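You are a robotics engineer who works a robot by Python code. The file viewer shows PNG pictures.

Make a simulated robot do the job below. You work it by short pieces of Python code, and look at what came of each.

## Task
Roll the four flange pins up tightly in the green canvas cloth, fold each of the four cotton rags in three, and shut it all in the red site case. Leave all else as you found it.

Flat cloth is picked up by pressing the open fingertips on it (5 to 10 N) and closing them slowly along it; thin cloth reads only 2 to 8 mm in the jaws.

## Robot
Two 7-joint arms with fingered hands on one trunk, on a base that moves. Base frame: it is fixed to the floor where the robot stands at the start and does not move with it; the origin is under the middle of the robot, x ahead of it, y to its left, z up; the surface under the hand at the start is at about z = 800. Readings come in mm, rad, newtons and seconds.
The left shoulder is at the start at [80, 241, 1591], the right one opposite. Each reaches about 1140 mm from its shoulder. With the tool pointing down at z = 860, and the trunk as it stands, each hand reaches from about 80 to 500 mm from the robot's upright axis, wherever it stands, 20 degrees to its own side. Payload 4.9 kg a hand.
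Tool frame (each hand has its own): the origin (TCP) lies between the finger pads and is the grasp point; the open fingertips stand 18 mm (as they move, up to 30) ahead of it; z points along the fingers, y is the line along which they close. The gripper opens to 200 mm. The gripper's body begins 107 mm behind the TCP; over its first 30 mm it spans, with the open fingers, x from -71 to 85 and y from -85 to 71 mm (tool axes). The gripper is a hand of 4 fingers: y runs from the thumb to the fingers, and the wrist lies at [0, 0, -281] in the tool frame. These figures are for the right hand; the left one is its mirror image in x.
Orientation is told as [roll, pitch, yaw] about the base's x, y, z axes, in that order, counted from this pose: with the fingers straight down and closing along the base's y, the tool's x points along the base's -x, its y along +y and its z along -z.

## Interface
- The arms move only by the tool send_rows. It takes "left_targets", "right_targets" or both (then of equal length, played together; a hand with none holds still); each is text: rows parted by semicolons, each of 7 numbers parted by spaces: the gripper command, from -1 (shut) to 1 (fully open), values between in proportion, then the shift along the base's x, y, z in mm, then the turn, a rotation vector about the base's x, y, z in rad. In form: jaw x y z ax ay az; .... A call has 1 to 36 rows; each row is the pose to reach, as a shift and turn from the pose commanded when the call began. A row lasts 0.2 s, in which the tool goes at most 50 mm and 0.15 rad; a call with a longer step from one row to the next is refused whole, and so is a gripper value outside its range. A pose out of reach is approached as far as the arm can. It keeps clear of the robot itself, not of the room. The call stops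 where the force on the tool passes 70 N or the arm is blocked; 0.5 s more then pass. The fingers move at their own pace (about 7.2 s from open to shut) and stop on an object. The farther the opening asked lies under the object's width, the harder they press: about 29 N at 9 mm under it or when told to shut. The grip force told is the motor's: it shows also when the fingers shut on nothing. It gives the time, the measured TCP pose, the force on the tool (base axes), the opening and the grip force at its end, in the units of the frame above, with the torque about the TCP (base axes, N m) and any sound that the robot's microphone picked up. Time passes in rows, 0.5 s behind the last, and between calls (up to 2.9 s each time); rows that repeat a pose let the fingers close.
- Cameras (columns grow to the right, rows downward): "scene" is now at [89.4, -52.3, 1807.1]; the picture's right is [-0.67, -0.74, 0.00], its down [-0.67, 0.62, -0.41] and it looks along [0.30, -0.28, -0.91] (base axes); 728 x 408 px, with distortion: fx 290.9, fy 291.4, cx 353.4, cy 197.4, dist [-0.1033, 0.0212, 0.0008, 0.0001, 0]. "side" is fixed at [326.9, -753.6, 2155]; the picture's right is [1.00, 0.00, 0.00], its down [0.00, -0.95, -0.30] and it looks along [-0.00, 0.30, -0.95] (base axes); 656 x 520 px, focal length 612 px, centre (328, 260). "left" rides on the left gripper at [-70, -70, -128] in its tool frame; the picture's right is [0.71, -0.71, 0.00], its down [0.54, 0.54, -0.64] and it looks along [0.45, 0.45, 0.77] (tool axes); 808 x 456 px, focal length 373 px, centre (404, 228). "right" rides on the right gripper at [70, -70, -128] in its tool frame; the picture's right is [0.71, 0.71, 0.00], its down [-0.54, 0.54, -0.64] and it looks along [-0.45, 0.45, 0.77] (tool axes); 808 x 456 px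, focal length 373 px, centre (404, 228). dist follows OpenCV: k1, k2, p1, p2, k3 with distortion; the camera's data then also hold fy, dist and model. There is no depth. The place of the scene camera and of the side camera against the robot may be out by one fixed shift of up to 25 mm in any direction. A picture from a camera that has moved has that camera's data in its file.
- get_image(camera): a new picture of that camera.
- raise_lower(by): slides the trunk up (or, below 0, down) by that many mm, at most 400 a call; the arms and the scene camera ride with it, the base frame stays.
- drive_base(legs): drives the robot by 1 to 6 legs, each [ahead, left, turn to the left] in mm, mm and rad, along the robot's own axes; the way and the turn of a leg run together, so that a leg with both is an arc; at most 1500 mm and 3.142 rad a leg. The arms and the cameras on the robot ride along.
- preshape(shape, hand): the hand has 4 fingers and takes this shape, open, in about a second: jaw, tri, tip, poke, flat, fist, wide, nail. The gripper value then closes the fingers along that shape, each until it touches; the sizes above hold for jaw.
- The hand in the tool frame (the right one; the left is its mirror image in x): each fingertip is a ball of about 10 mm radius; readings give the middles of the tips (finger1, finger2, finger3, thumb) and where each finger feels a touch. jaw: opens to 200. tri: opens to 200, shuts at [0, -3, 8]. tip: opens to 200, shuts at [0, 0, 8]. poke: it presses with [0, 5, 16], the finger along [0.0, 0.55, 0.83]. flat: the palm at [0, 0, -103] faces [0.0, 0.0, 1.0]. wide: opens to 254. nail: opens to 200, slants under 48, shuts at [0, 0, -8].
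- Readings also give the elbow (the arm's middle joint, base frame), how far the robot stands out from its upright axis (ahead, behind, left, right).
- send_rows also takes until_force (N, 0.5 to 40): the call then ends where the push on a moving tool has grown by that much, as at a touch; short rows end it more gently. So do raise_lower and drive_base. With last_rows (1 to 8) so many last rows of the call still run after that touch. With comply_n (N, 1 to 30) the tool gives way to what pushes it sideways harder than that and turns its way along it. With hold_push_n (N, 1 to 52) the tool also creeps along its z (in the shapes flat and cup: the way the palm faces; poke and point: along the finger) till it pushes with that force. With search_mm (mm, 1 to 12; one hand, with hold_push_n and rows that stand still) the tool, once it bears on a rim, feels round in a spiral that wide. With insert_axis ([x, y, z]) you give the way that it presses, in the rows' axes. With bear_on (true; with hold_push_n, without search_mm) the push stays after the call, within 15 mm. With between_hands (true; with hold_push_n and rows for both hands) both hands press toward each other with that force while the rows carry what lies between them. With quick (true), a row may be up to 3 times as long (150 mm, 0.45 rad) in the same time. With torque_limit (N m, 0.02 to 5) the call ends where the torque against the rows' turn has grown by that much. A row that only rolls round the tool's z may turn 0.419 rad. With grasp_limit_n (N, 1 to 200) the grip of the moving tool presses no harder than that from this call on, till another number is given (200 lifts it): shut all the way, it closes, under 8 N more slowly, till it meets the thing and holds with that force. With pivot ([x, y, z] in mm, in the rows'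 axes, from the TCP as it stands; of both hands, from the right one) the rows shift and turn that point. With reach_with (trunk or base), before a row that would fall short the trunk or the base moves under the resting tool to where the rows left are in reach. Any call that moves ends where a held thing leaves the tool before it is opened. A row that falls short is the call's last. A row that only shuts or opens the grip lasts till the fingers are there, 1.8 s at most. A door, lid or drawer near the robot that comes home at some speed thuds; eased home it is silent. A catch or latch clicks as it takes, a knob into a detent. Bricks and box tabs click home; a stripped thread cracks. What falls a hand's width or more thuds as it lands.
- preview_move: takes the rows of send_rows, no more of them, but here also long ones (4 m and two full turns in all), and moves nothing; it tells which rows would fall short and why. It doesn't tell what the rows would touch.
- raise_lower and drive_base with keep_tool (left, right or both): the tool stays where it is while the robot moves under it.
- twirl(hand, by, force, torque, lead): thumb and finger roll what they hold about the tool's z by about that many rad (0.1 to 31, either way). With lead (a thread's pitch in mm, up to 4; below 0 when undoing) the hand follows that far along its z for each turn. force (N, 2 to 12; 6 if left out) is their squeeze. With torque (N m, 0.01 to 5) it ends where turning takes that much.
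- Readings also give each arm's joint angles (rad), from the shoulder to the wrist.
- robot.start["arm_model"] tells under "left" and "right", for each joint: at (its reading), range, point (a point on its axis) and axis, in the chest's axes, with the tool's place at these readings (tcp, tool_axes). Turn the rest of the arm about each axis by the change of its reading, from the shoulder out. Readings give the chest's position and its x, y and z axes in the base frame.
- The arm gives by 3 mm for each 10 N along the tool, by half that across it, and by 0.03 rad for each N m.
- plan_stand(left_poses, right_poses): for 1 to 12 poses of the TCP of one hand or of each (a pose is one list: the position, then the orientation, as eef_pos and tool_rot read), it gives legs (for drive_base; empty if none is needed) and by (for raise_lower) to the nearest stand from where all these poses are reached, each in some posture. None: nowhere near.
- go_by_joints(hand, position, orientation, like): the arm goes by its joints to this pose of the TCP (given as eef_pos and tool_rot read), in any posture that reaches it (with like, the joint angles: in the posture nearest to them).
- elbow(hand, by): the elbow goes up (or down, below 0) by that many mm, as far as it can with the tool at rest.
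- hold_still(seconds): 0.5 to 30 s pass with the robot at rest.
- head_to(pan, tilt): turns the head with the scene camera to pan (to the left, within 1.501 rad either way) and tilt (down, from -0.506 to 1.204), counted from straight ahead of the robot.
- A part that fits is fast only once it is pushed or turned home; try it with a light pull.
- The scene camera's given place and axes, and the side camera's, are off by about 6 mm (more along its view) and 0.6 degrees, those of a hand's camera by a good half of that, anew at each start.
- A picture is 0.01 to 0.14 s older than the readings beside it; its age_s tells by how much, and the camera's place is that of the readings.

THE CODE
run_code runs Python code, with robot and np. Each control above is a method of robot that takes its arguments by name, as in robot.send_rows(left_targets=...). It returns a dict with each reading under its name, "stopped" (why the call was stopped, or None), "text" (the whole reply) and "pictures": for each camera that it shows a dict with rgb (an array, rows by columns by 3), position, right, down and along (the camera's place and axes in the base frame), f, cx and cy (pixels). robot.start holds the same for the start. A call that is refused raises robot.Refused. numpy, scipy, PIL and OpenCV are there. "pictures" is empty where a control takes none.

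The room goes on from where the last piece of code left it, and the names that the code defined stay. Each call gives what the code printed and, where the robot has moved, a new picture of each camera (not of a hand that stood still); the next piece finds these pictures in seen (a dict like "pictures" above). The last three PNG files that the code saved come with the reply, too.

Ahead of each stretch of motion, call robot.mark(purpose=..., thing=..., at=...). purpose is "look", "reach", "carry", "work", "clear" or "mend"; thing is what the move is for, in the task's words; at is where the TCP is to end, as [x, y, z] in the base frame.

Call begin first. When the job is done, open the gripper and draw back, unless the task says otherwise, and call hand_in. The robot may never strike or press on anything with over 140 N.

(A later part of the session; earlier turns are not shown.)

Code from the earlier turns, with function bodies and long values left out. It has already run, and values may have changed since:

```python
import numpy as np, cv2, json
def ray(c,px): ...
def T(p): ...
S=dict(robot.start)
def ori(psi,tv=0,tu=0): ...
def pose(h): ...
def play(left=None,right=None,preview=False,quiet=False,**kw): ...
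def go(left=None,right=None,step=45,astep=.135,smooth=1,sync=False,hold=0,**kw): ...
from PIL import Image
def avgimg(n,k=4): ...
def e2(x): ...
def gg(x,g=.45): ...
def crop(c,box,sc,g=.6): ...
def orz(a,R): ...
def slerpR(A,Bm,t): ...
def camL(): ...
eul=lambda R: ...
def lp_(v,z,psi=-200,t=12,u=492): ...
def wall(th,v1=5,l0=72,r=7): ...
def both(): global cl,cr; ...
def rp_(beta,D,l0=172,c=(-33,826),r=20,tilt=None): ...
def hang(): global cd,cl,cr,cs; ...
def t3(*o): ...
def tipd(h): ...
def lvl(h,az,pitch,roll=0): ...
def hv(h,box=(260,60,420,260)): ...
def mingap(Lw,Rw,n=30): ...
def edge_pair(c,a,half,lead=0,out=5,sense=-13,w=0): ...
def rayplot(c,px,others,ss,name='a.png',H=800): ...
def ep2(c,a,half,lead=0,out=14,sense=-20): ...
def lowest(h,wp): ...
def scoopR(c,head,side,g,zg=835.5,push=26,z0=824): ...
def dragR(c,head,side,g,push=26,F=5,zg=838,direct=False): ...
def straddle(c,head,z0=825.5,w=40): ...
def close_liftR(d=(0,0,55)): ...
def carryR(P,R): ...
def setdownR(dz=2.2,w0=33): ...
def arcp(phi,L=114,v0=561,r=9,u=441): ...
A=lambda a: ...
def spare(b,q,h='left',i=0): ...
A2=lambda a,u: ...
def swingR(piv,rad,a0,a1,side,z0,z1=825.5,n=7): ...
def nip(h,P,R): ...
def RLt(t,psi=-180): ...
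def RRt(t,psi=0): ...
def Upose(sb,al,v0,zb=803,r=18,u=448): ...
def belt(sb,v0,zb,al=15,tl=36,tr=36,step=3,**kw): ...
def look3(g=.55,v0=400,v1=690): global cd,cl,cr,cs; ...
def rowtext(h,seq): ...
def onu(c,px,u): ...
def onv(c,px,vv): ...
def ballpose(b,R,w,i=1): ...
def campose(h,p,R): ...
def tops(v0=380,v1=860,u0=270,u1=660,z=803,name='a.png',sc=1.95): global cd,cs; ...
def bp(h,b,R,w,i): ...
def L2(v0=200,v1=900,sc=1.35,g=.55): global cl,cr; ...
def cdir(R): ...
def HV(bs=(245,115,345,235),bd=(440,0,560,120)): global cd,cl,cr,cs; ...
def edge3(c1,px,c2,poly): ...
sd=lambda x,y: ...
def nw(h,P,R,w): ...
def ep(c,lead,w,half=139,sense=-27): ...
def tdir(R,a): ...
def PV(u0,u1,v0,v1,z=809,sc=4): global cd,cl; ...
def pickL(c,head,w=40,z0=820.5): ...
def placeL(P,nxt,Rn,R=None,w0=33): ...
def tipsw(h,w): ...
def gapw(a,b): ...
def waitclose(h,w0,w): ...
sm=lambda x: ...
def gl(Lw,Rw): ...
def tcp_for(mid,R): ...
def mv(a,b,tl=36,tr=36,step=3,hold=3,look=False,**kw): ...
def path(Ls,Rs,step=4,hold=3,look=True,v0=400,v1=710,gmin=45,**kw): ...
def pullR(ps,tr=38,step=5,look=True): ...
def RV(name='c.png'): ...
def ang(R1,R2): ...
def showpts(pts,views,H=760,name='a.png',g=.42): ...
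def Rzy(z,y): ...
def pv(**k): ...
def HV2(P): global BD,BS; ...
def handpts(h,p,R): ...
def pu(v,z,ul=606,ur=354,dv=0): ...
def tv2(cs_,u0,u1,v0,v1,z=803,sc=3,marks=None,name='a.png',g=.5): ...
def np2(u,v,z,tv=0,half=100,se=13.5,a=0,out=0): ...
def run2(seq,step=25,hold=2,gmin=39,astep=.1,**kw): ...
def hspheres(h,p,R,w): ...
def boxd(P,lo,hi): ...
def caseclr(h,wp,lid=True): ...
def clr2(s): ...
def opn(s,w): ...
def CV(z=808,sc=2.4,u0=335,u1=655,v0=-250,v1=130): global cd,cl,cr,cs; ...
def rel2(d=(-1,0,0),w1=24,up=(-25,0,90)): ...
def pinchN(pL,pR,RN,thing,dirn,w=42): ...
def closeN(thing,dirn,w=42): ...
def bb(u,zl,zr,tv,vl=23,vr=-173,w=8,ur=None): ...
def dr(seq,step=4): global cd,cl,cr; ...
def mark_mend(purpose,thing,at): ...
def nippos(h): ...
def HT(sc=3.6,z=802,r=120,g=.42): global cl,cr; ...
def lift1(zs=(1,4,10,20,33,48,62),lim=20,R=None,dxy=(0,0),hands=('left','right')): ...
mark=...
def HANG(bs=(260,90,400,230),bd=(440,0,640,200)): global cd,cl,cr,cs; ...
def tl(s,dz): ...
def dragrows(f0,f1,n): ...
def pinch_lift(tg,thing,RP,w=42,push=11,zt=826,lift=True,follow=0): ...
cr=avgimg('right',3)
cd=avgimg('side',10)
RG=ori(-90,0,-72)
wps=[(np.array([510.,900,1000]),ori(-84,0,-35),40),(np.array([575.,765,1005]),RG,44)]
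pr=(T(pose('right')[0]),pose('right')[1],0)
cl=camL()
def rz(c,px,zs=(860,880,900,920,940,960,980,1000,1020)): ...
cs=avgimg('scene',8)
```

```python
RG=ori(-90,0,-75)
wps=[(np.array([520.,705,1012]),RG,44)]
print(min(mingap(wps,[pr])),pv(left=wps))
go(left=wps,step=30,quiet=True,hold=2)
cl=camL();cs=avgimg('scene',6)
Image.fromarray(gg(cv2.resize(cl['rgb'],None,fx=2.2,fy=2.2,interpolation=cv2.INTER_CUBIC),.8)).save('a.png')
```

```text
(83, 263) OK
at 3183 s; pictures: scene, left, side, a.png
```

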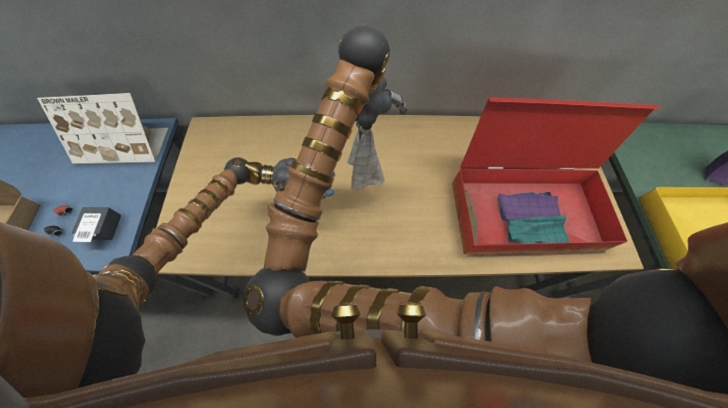

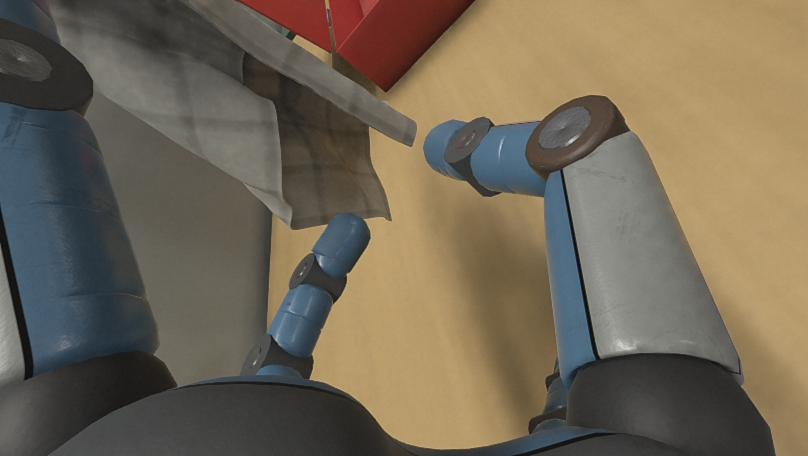

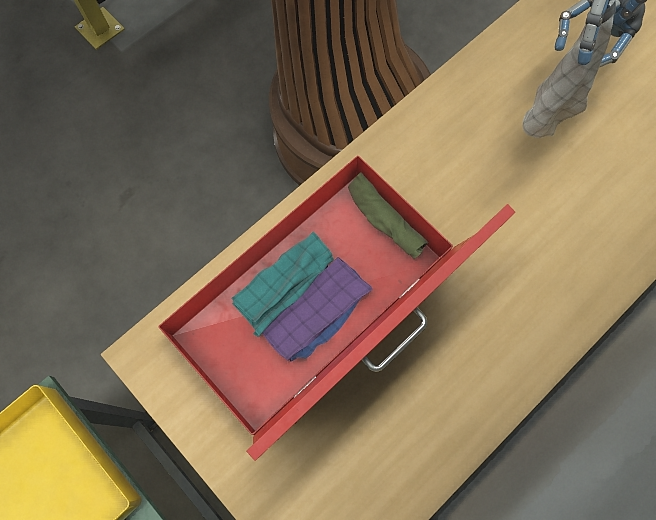

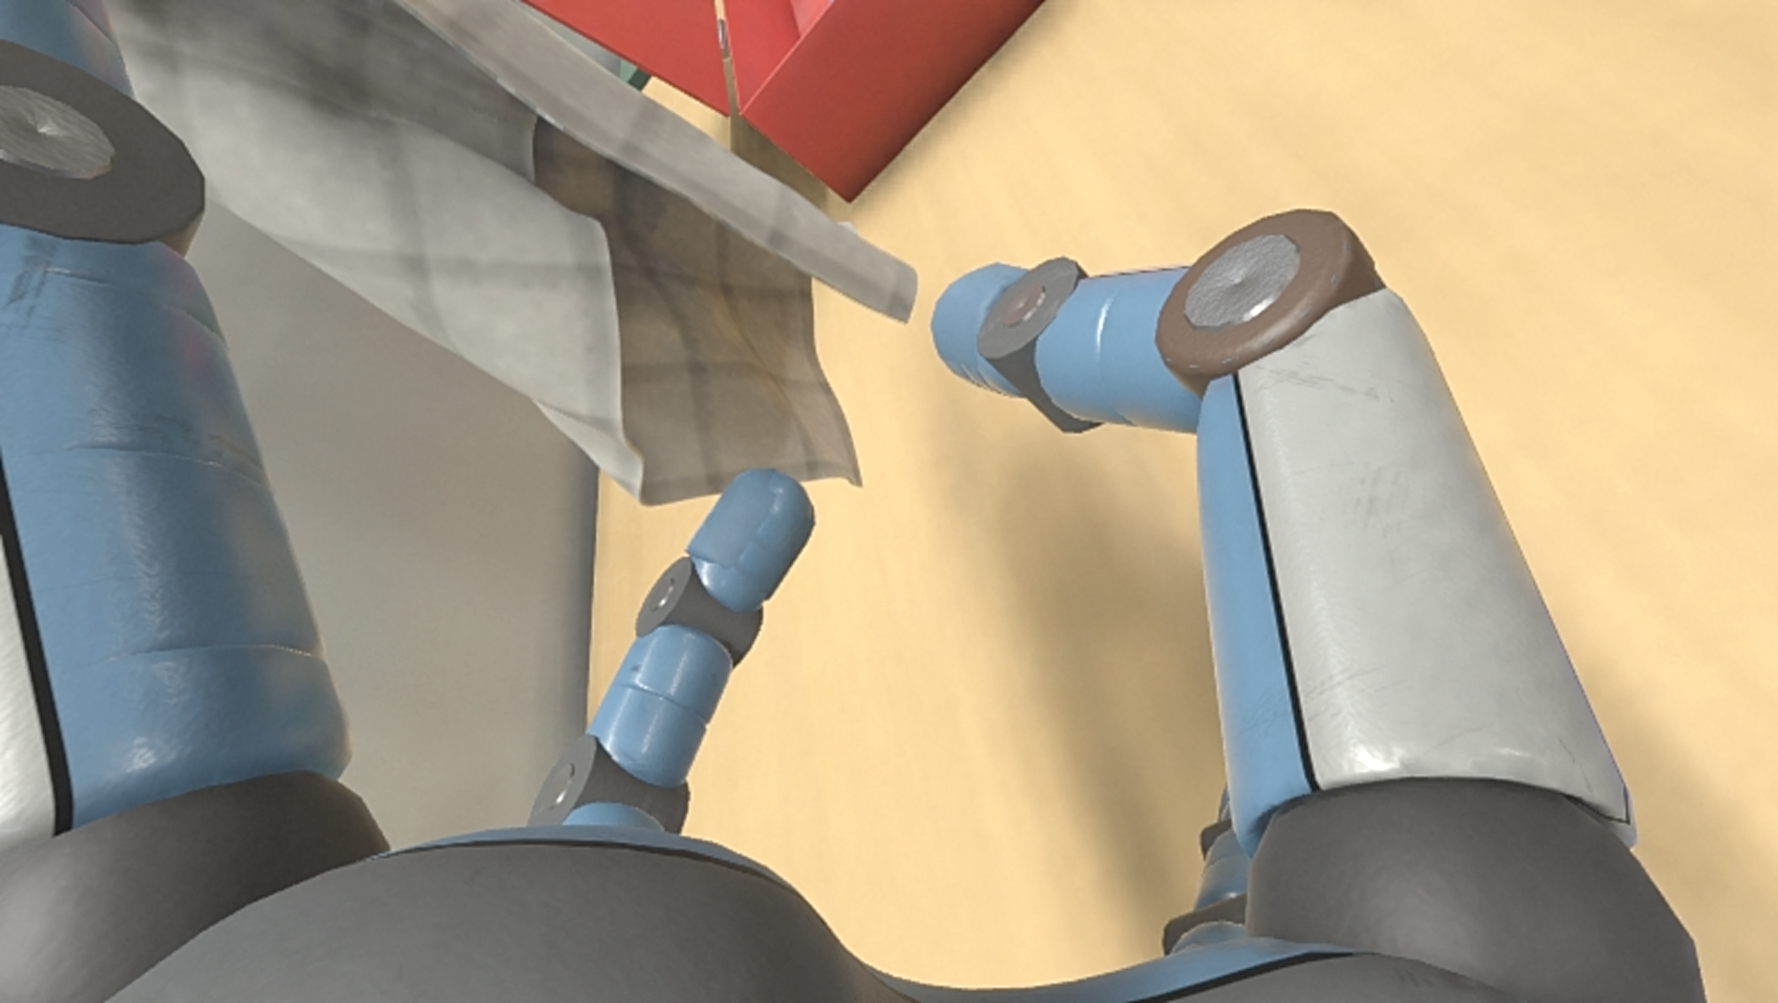

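```python
t3((cl,(412,147)),(cs,(351.7,187.5)))
t3((cl,(416,122)),(cs,(357,189.5)))
t3((cl,(386,102)),(cs,(368,184.5)))
t3((cl,(291,228)),(cs,(348.3,162.5)))
for px in [(412,147),(416,122),(386,102),(330,98),(350,83),(243,55)]: rz(cl,px,(940,960,970,980,1000,1020,1040,1060))
Image.fromarray(np.hstack([crop(cl,(150,0,450,240),3.6,.8),crop(cs,(335,125,400,197),12,.9)])).save('a.png')
```

```text
[521. 629. 975.] [1.0, 1.0]
[513. 611. 975.] [1.5, 1.5]
[528. 575. 980.] [2.6, 2.6]
[ 608.  642. 1000.] [3.0, 3.0]
(412, 147) [[538, 584, 940], [528, 610, 960], [522, 623, 970], [517, 636, 980], [507, 662, 1000], [497, 687, 1020], [487, 713, 1040], [477, 739, 1060]]
(416, 122) [[527, 563, 940], [518, 591, 960], [514, 605, 970], [509, 619, 980], [500, 648, 1000], [492, 676, 1020], [483, 704, 1040], [474, 733, 1060]]
(386, 102) [[548, 508, 940], [536, 543, 960], [531, 560, 970], [525, 577, 980], [514, 612, 1000], [503, 647, 1020], [492, 681, 1040], [480, 716, 1060]]
(330, 98) [[617, 413, 940], [598, 458, 960], [588, 481, 970], [579, 504, 980], [559, 550, 1000], [540, 595, 1020], [521, 641, 1040], [502, 687, 1060]]
(350, 83) [[584, 425, 940], [568, 469, 960], [561, 491, 970], [553, 514, 980], [538, 558, 1000], [522, 602, 1020], [507, 646, 1040], [491, 690, 1060]]
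(243, 55) [[871, -92, 940], [822, 12, 960], [798, 64, 970], [774, 115, 980], [725, 219, 1000], [677, 323, 1020], [628, 427, 1040], [580, 531, 1060]]
at 3183 s; pictures: a.png
```

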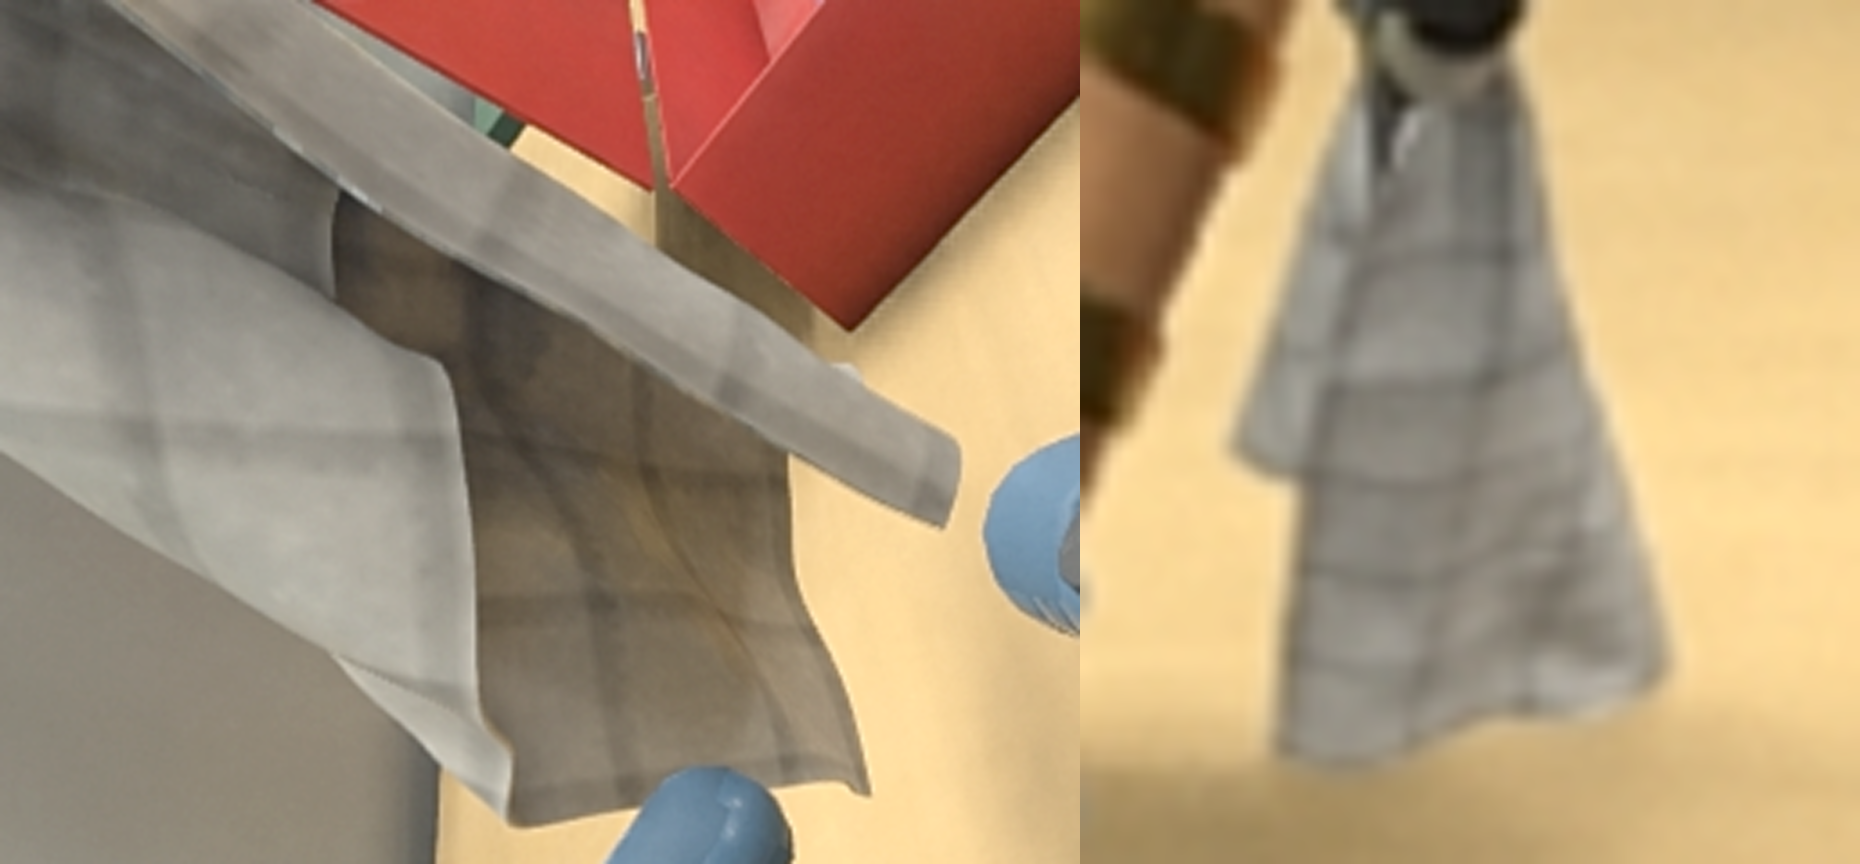

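```python
RG2=orz(10,ori(-90,0,-77))
wps=[nw('left',(508,665,1008),RG2,30),nw('left',(517,610,996),RG2,28)]
print(min(mingap(wps,[pr,pr])),pv(left=wps))
mark('reach','white cotton rag',[517,618,998])
go(left=wps,step=16,quiet=True,hold=1)
cl=camL();cs=avgimg('scene',6)
Image.fromarray(np.hstack([crop(cl,(200,40,560,330),3,.8)[:864],crop(cs,(325,125,400,197),12,.9)])).save('a.png')
```

```text
(85, 259) OK
at 3187 s; pictures: scene, left, side, a.png
```

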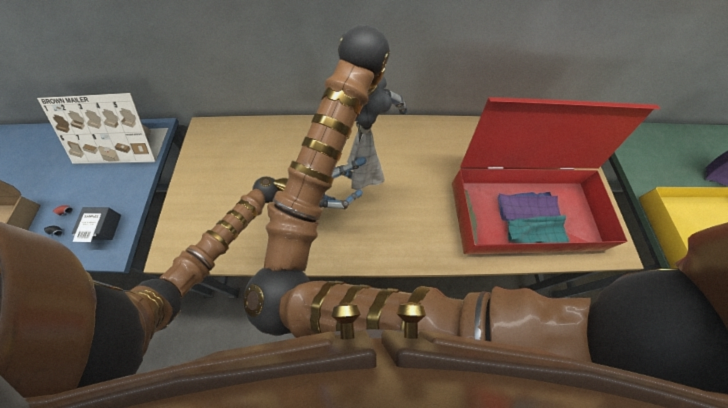

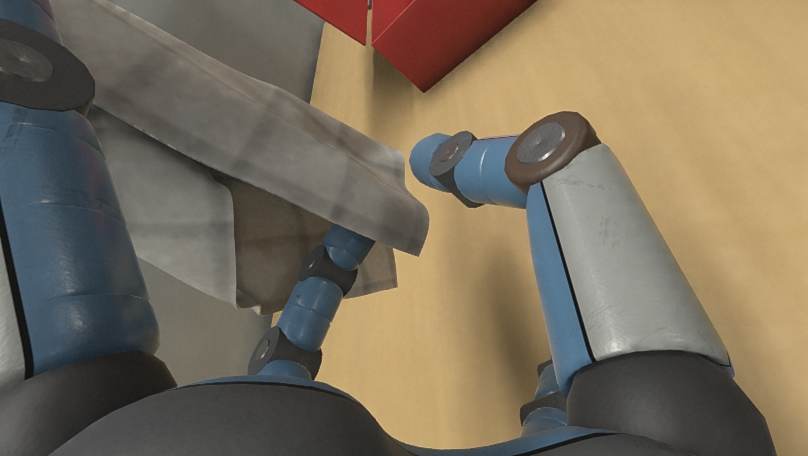

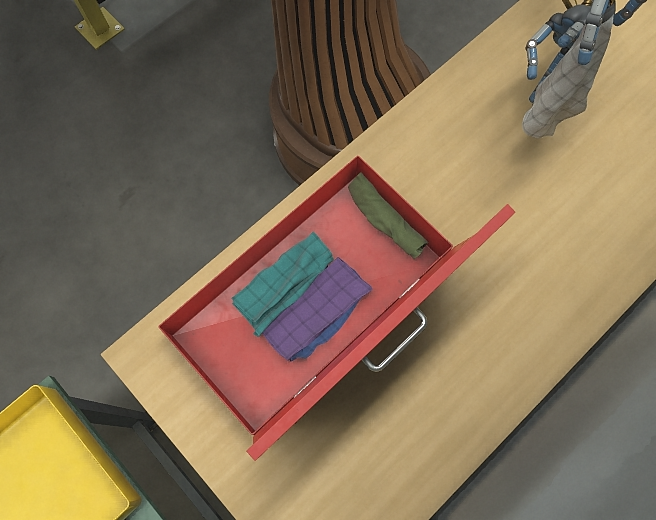

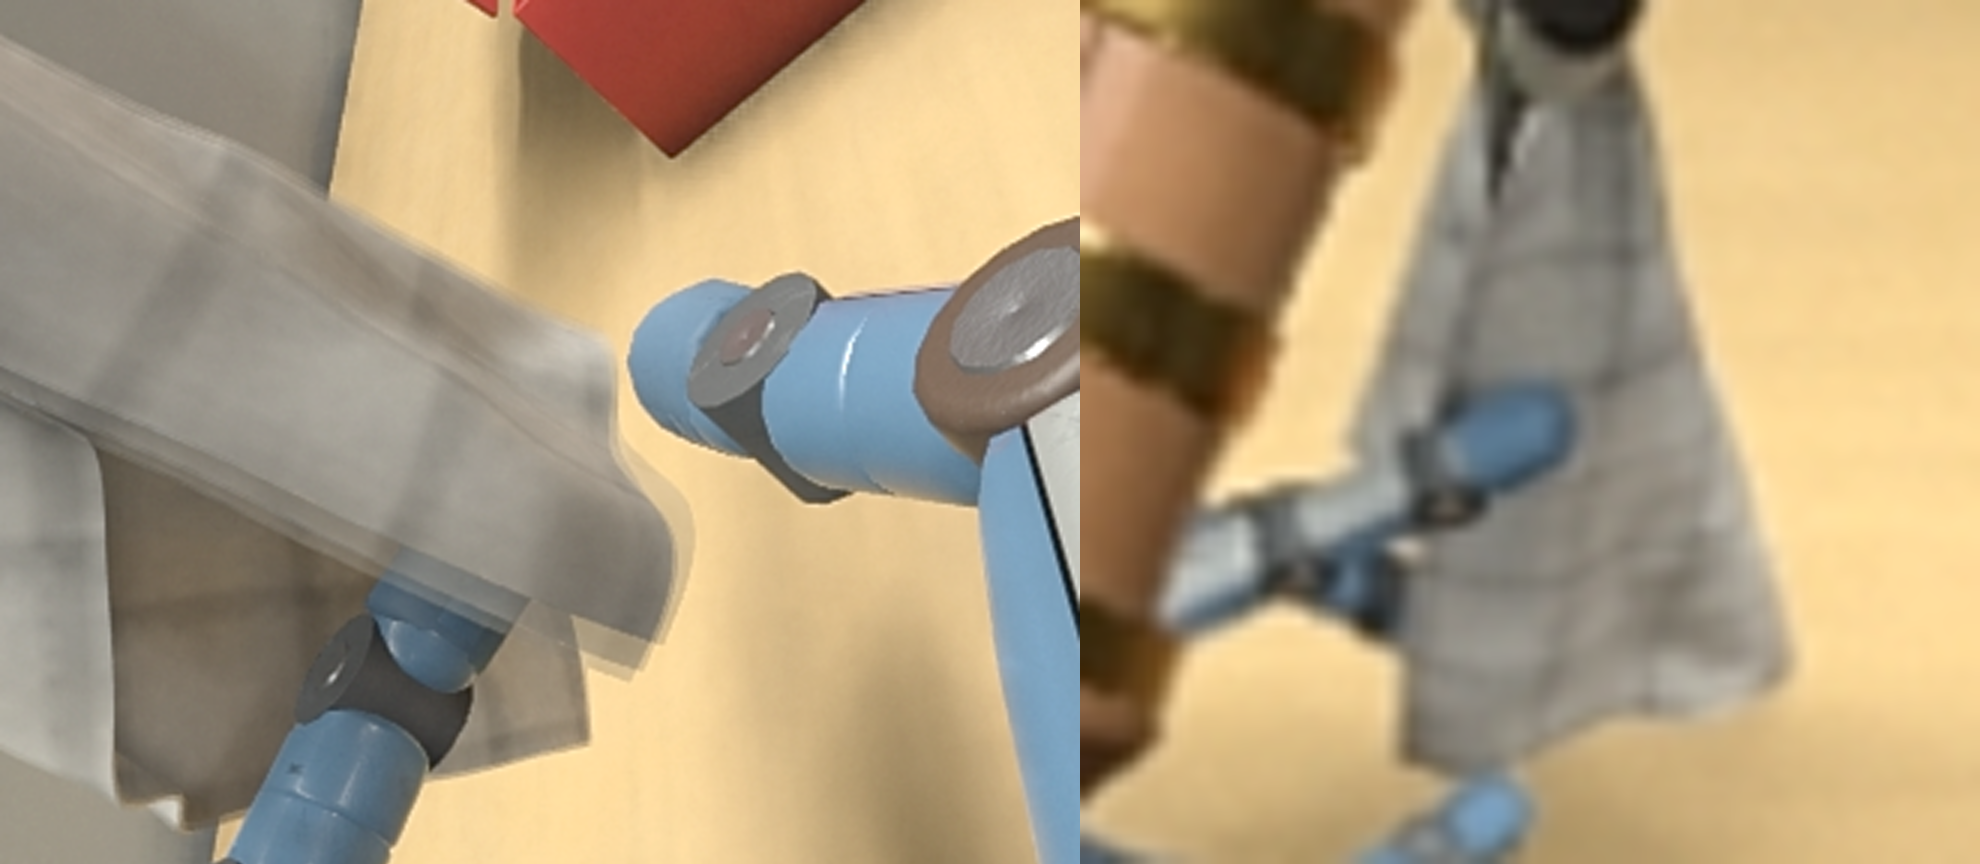

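```python
mark('work','white cotton rag',[519,616,1004])
wp=nw('left',(519,608,1002),RG2,0)
play(left=[(wp[0],RG2,22),(wp[0],RG2,14),wp,wp,wp,wp],grasp_limit_n=20,quiet=True)
print(tipd('left'),S['left_fingertips'],nippos('left'),nippos('right'),np.linalg.norm(nippos('left')-nippos('right')))
cl=camL();cs=avgimg('scene',6)
Image.fromarray(np.hstack([crop(cl,(200,40,560,330),3,.8)[:864],crop(cs,(325,125,390,197),12,.9)])).save('a.png')
```

```text
16.9 [[-126.5, 0.2, 2.9], [0.3, 9.6, 13.1], [128.3, -0.2, -0.1], [-0.2, -7.2, 11.5]] [ 520.6  604.6 1000.9] [ 570.4  610.8 1250.9] 255.00352527834974
at 3195 s; pictures: scene, left, side, a.png
```

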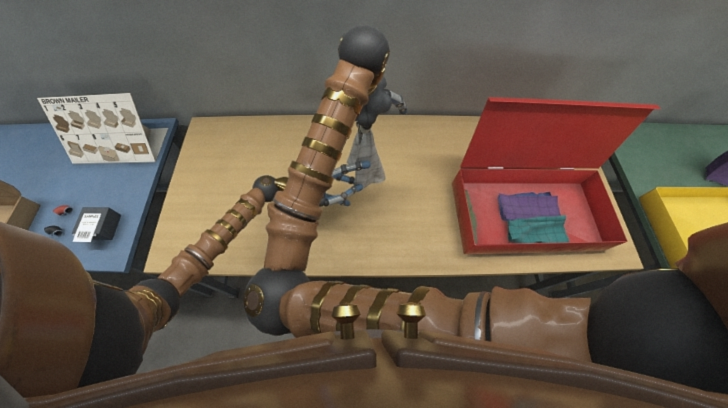

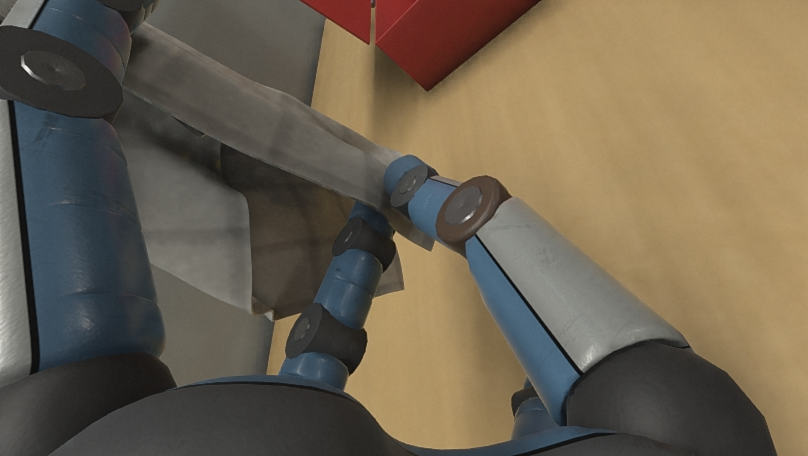

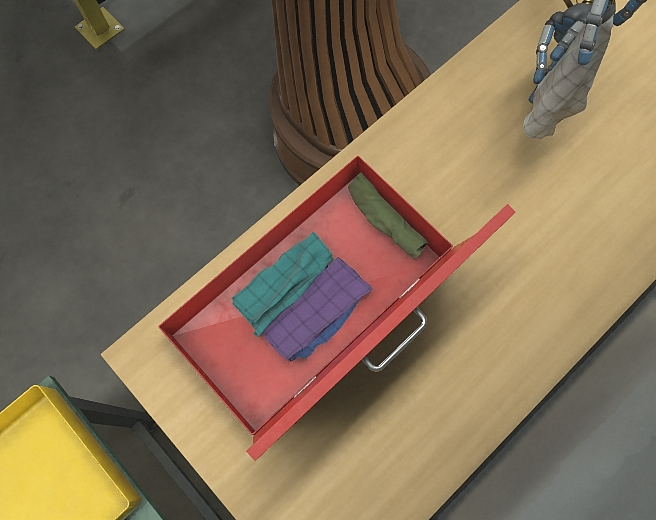

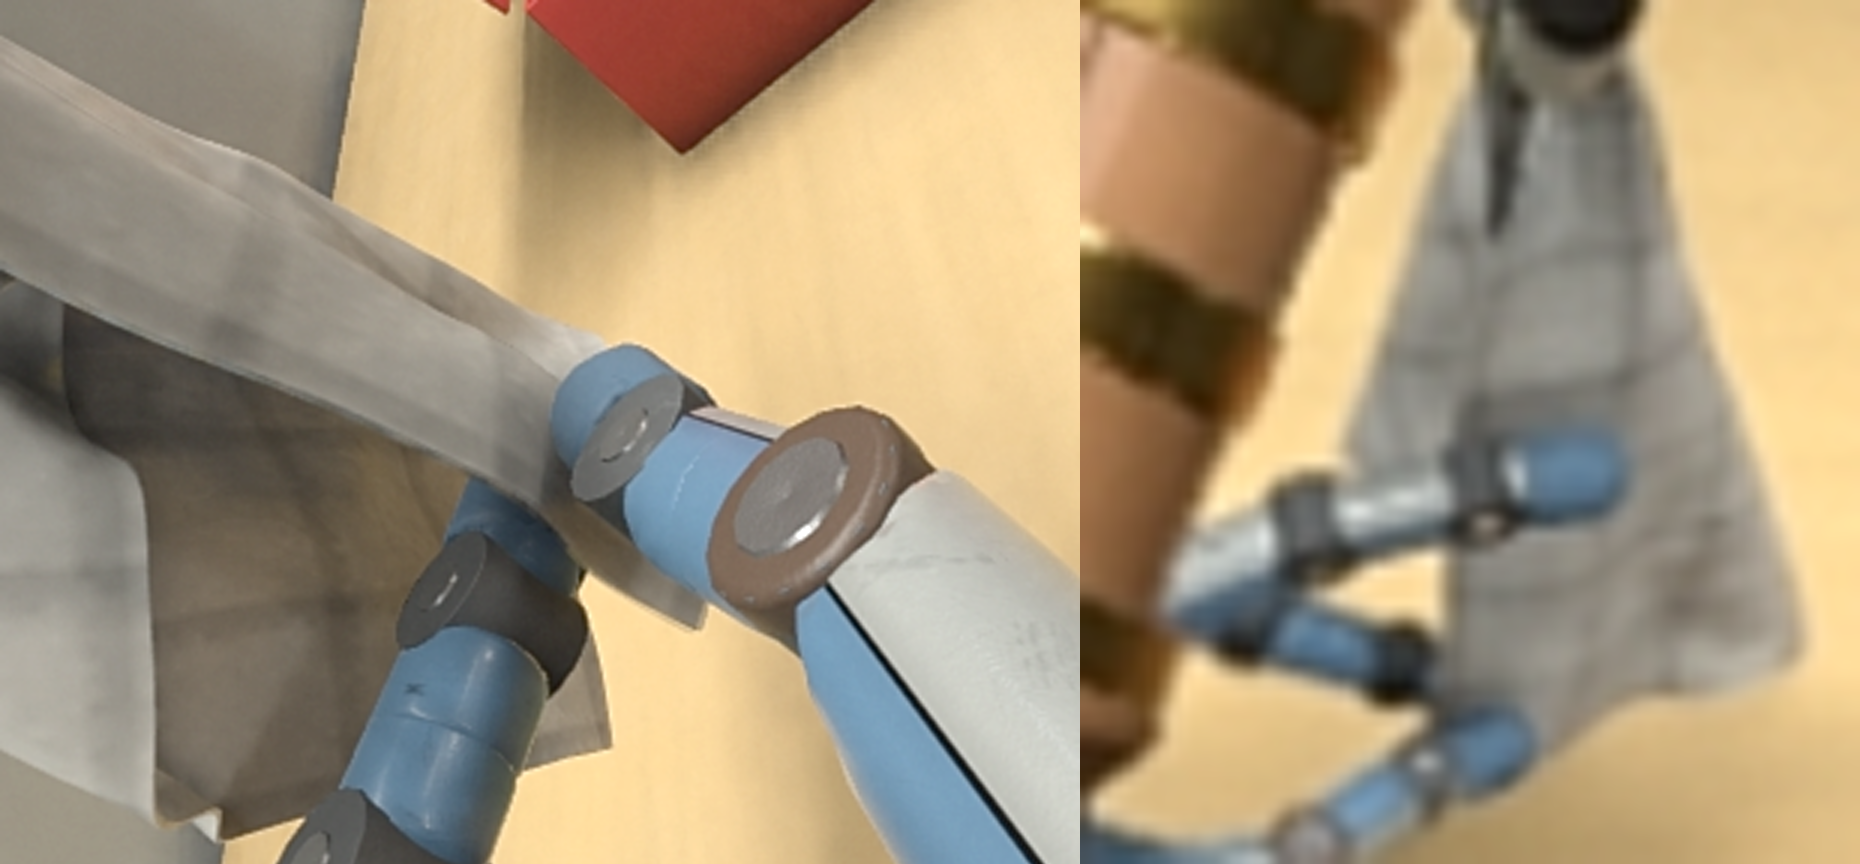

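```python
nl,nr=nippos('left'),nippos('right');RL0=pose('left')[1];RR0=pose('right')[1]
RL1=ori(-76.5,-12,-12);RR1=ori(-76.5,-15,6)
c0=(nl+nr)/2;d0=(nl-nr);D=np.linalg.norm(d0);d0/=D;d1=np.array([0,1.,0]);c1=np.array([530.,612,1135])
seq=[]
for f in np.linspace(0,1,7)[1:]:
    om=np.arccos(d0@d1);d=(np.sin((1-f)*om)*d0+np.sin(f*om)*d1)/np.sin(om);c=c0+(c1-c0)*f
    seq.append((nip('left',c+d*(D+2*f)/2,slerpR(RL0,RL1,f)),nip('right',c-d*(D+2*f)/2,slerpR(RR0,RR1,f))))
print(mingap([s[0] for s in seq],[s[1] for s in seq])[::3],pv(left=[s[0] for s in seq],right=[s[1] for s in seq],sync=True))
mark('work','white cotton rag',[530,740,1140])
run2(seq,step=24,hold=2)
HANG(bs=(270,70,410,210),bd=(456,0,656,200))
```

```text
[(122, 254), (122, 253), (105, 253), (85, 254), (65, 253), (48, 254), (39, 254), (39, 254), (46, 255), (60, 255)] OK
Traceback (most recent call last):
  File "code722", line 10, in <module>
    run2(seq,step=24,hold=2)
    ~~~~^^^^^^^^^^^^^^^^^^^^
  File "code638", line 7, in run2
    assert g[0]>=gmin and s=='OK',(g,s)
           ^^^^^^^^^^^^^^^^^^^^^^
AssertionError: ((38, 254), 'OK')
at 3199 s; pictures: scene, side
```

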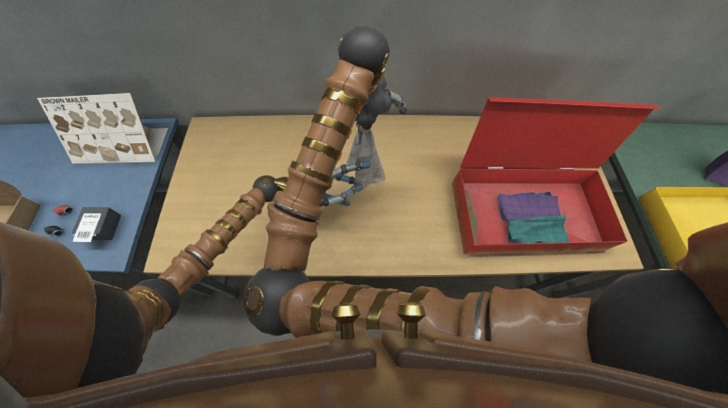

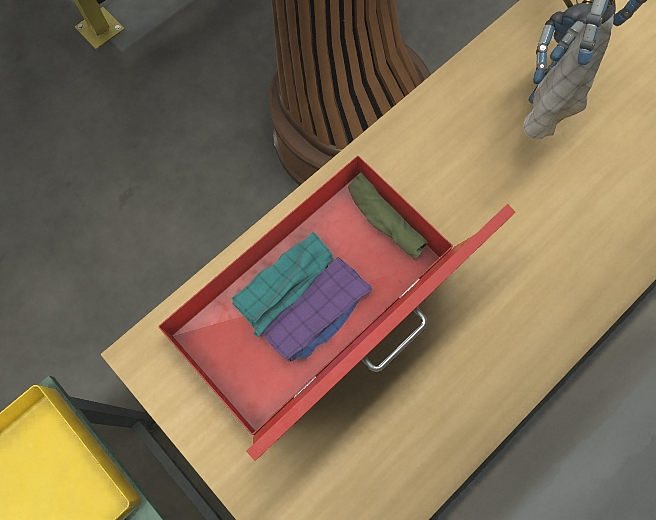

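```python
RL1=ori(-70,-12,-12);RR1=ori(-68,-15,6)
seq=[]
for f in np.linspace(0,1,7)[1:]:
    om=np.arccos(d0@d1);d=(np.sin((1-f)*om)*d0+np.sin(f*om)*d1)/np.sin(om);c=c0+(c1-c0)*f
    seq.append((nip('left',c+d*(D+2*f)/2,slerpR(RL0,RL1,f)),nip('right',c-d*(D+2*f)/2,slerpR(RR0,RR1,min(1,1.5*f)))))
run2(seq,step=24,hold=2)
HANG(bs=(270,70,410,210),bd=(456,0,656,200))
```

```text
gap (51, 253) FL [-1.  -7.1 -2.7] FR [1.2 8.1 1.2] tipd 16.6 19.2 None
at 3208 s; pictures: scene, right, left, side, b.png, a.png
```

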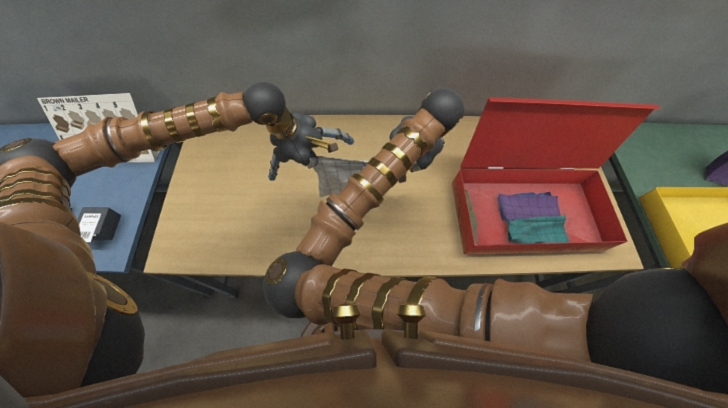

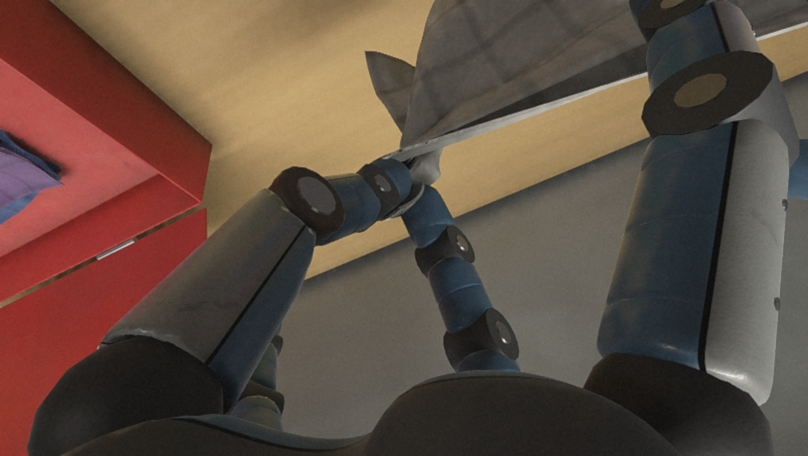

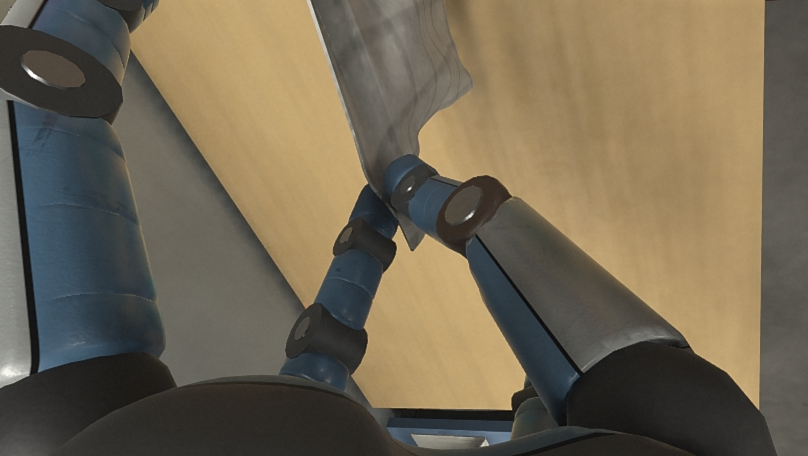

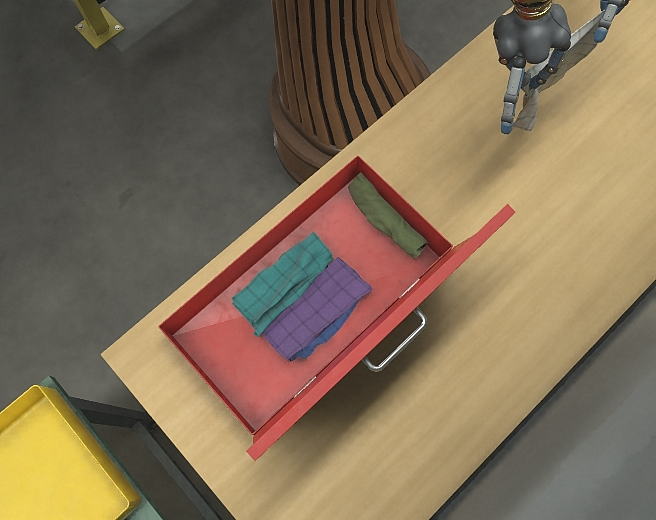

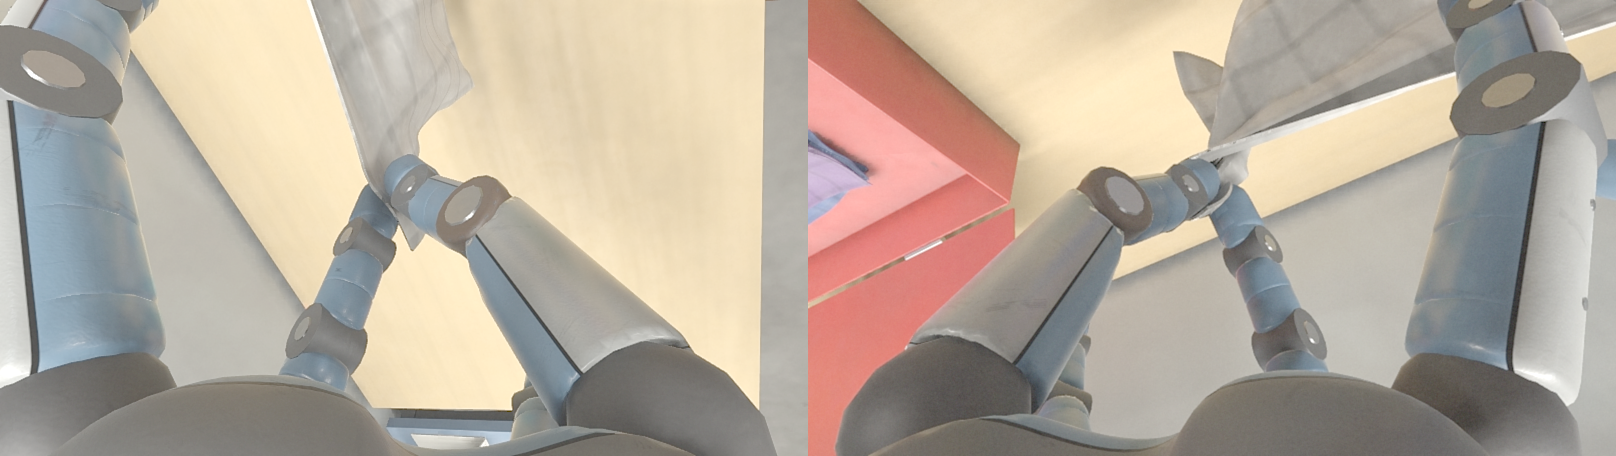

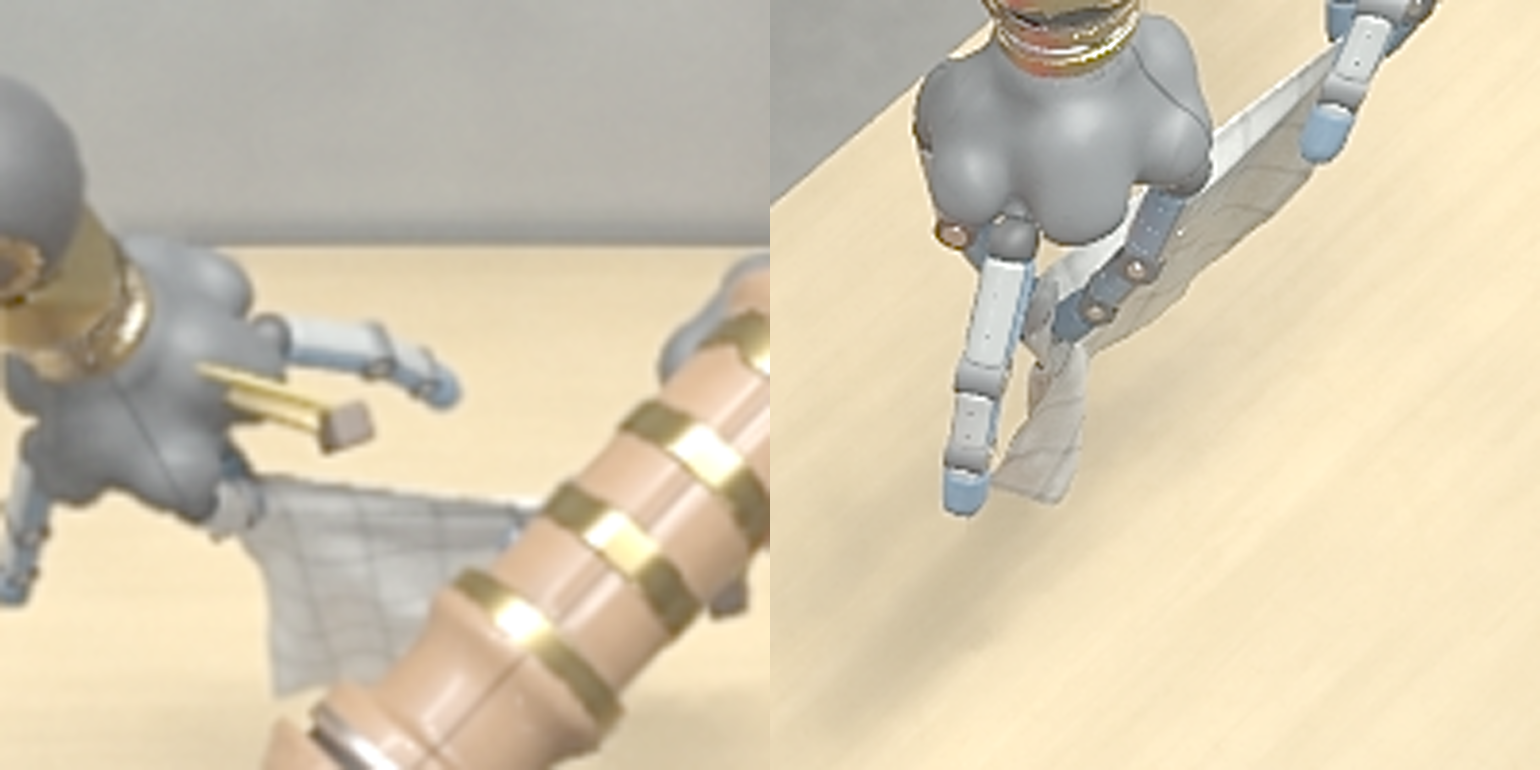

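```python
aa=-55;dd=np.array([-np.sin(np.radians(aa)),np.cos(np.radians(aa))]);nn=np.array([dd[1],-dd[0]]);C=np.array([445.,729])
def lp(s,z,tv,half=124.5,a=aa,out=6): 
    c=C+nn*s;return np2(c[0],c[1],z,tv,half,se=20,a=a,out=out)
seq=[np2(535,606,1132,-13,125.5,se=21,a=-4,out=9),np2(565,565,1110,-14,124.5,se=20,a=-30,out=8),lp(245,1062,-14),lp(236,1016,-13),lp(196,975,-11),lp(141,930,-8),lp(90,887,-4),lp(44,849,-1,out=3),lp(0,823,0,out=0)]
print([clr2(s) for s in seq[2:4]],lowest('left',seq[-1][0]),lowest('right',seq[-1][1]))
mark('carry','white cotton rag',[549,801,830])
run2(seq,step=24,hold=1,astep=.11)
def L3(u0=270,u1=760,v0=420,v1=900,sc=1.95,g=.85):
    global cs,cd,cl,cr
    cs=avgimg('scene',6);cd=avgimg('side',6);cl=camL();cr=avgimg('right',3)
    tv2((cd,cs),u0,u1,v0,v1,z=803,sc=sc,g=g)
    Image.fromarray(np.hstack([gg(cl['rgb'],g),gg(cr['rgb'],g)])).save('b.png')
L3()
```

```text
[{'left': 194, 'front': 203, 'skirt': 223}, {'left': 167, 'front': 175, 'roll': 213}] [828, 823, 834, 823] [827, 822, 827, 824]
gap (84, 243) FL [-4.9 -1.6 -0.6] FR [4.3 2.4 0.5] tipd 15.6 19.2 None
at 3214 s; pictures: scene, right, left, side, a.png, b.png
```

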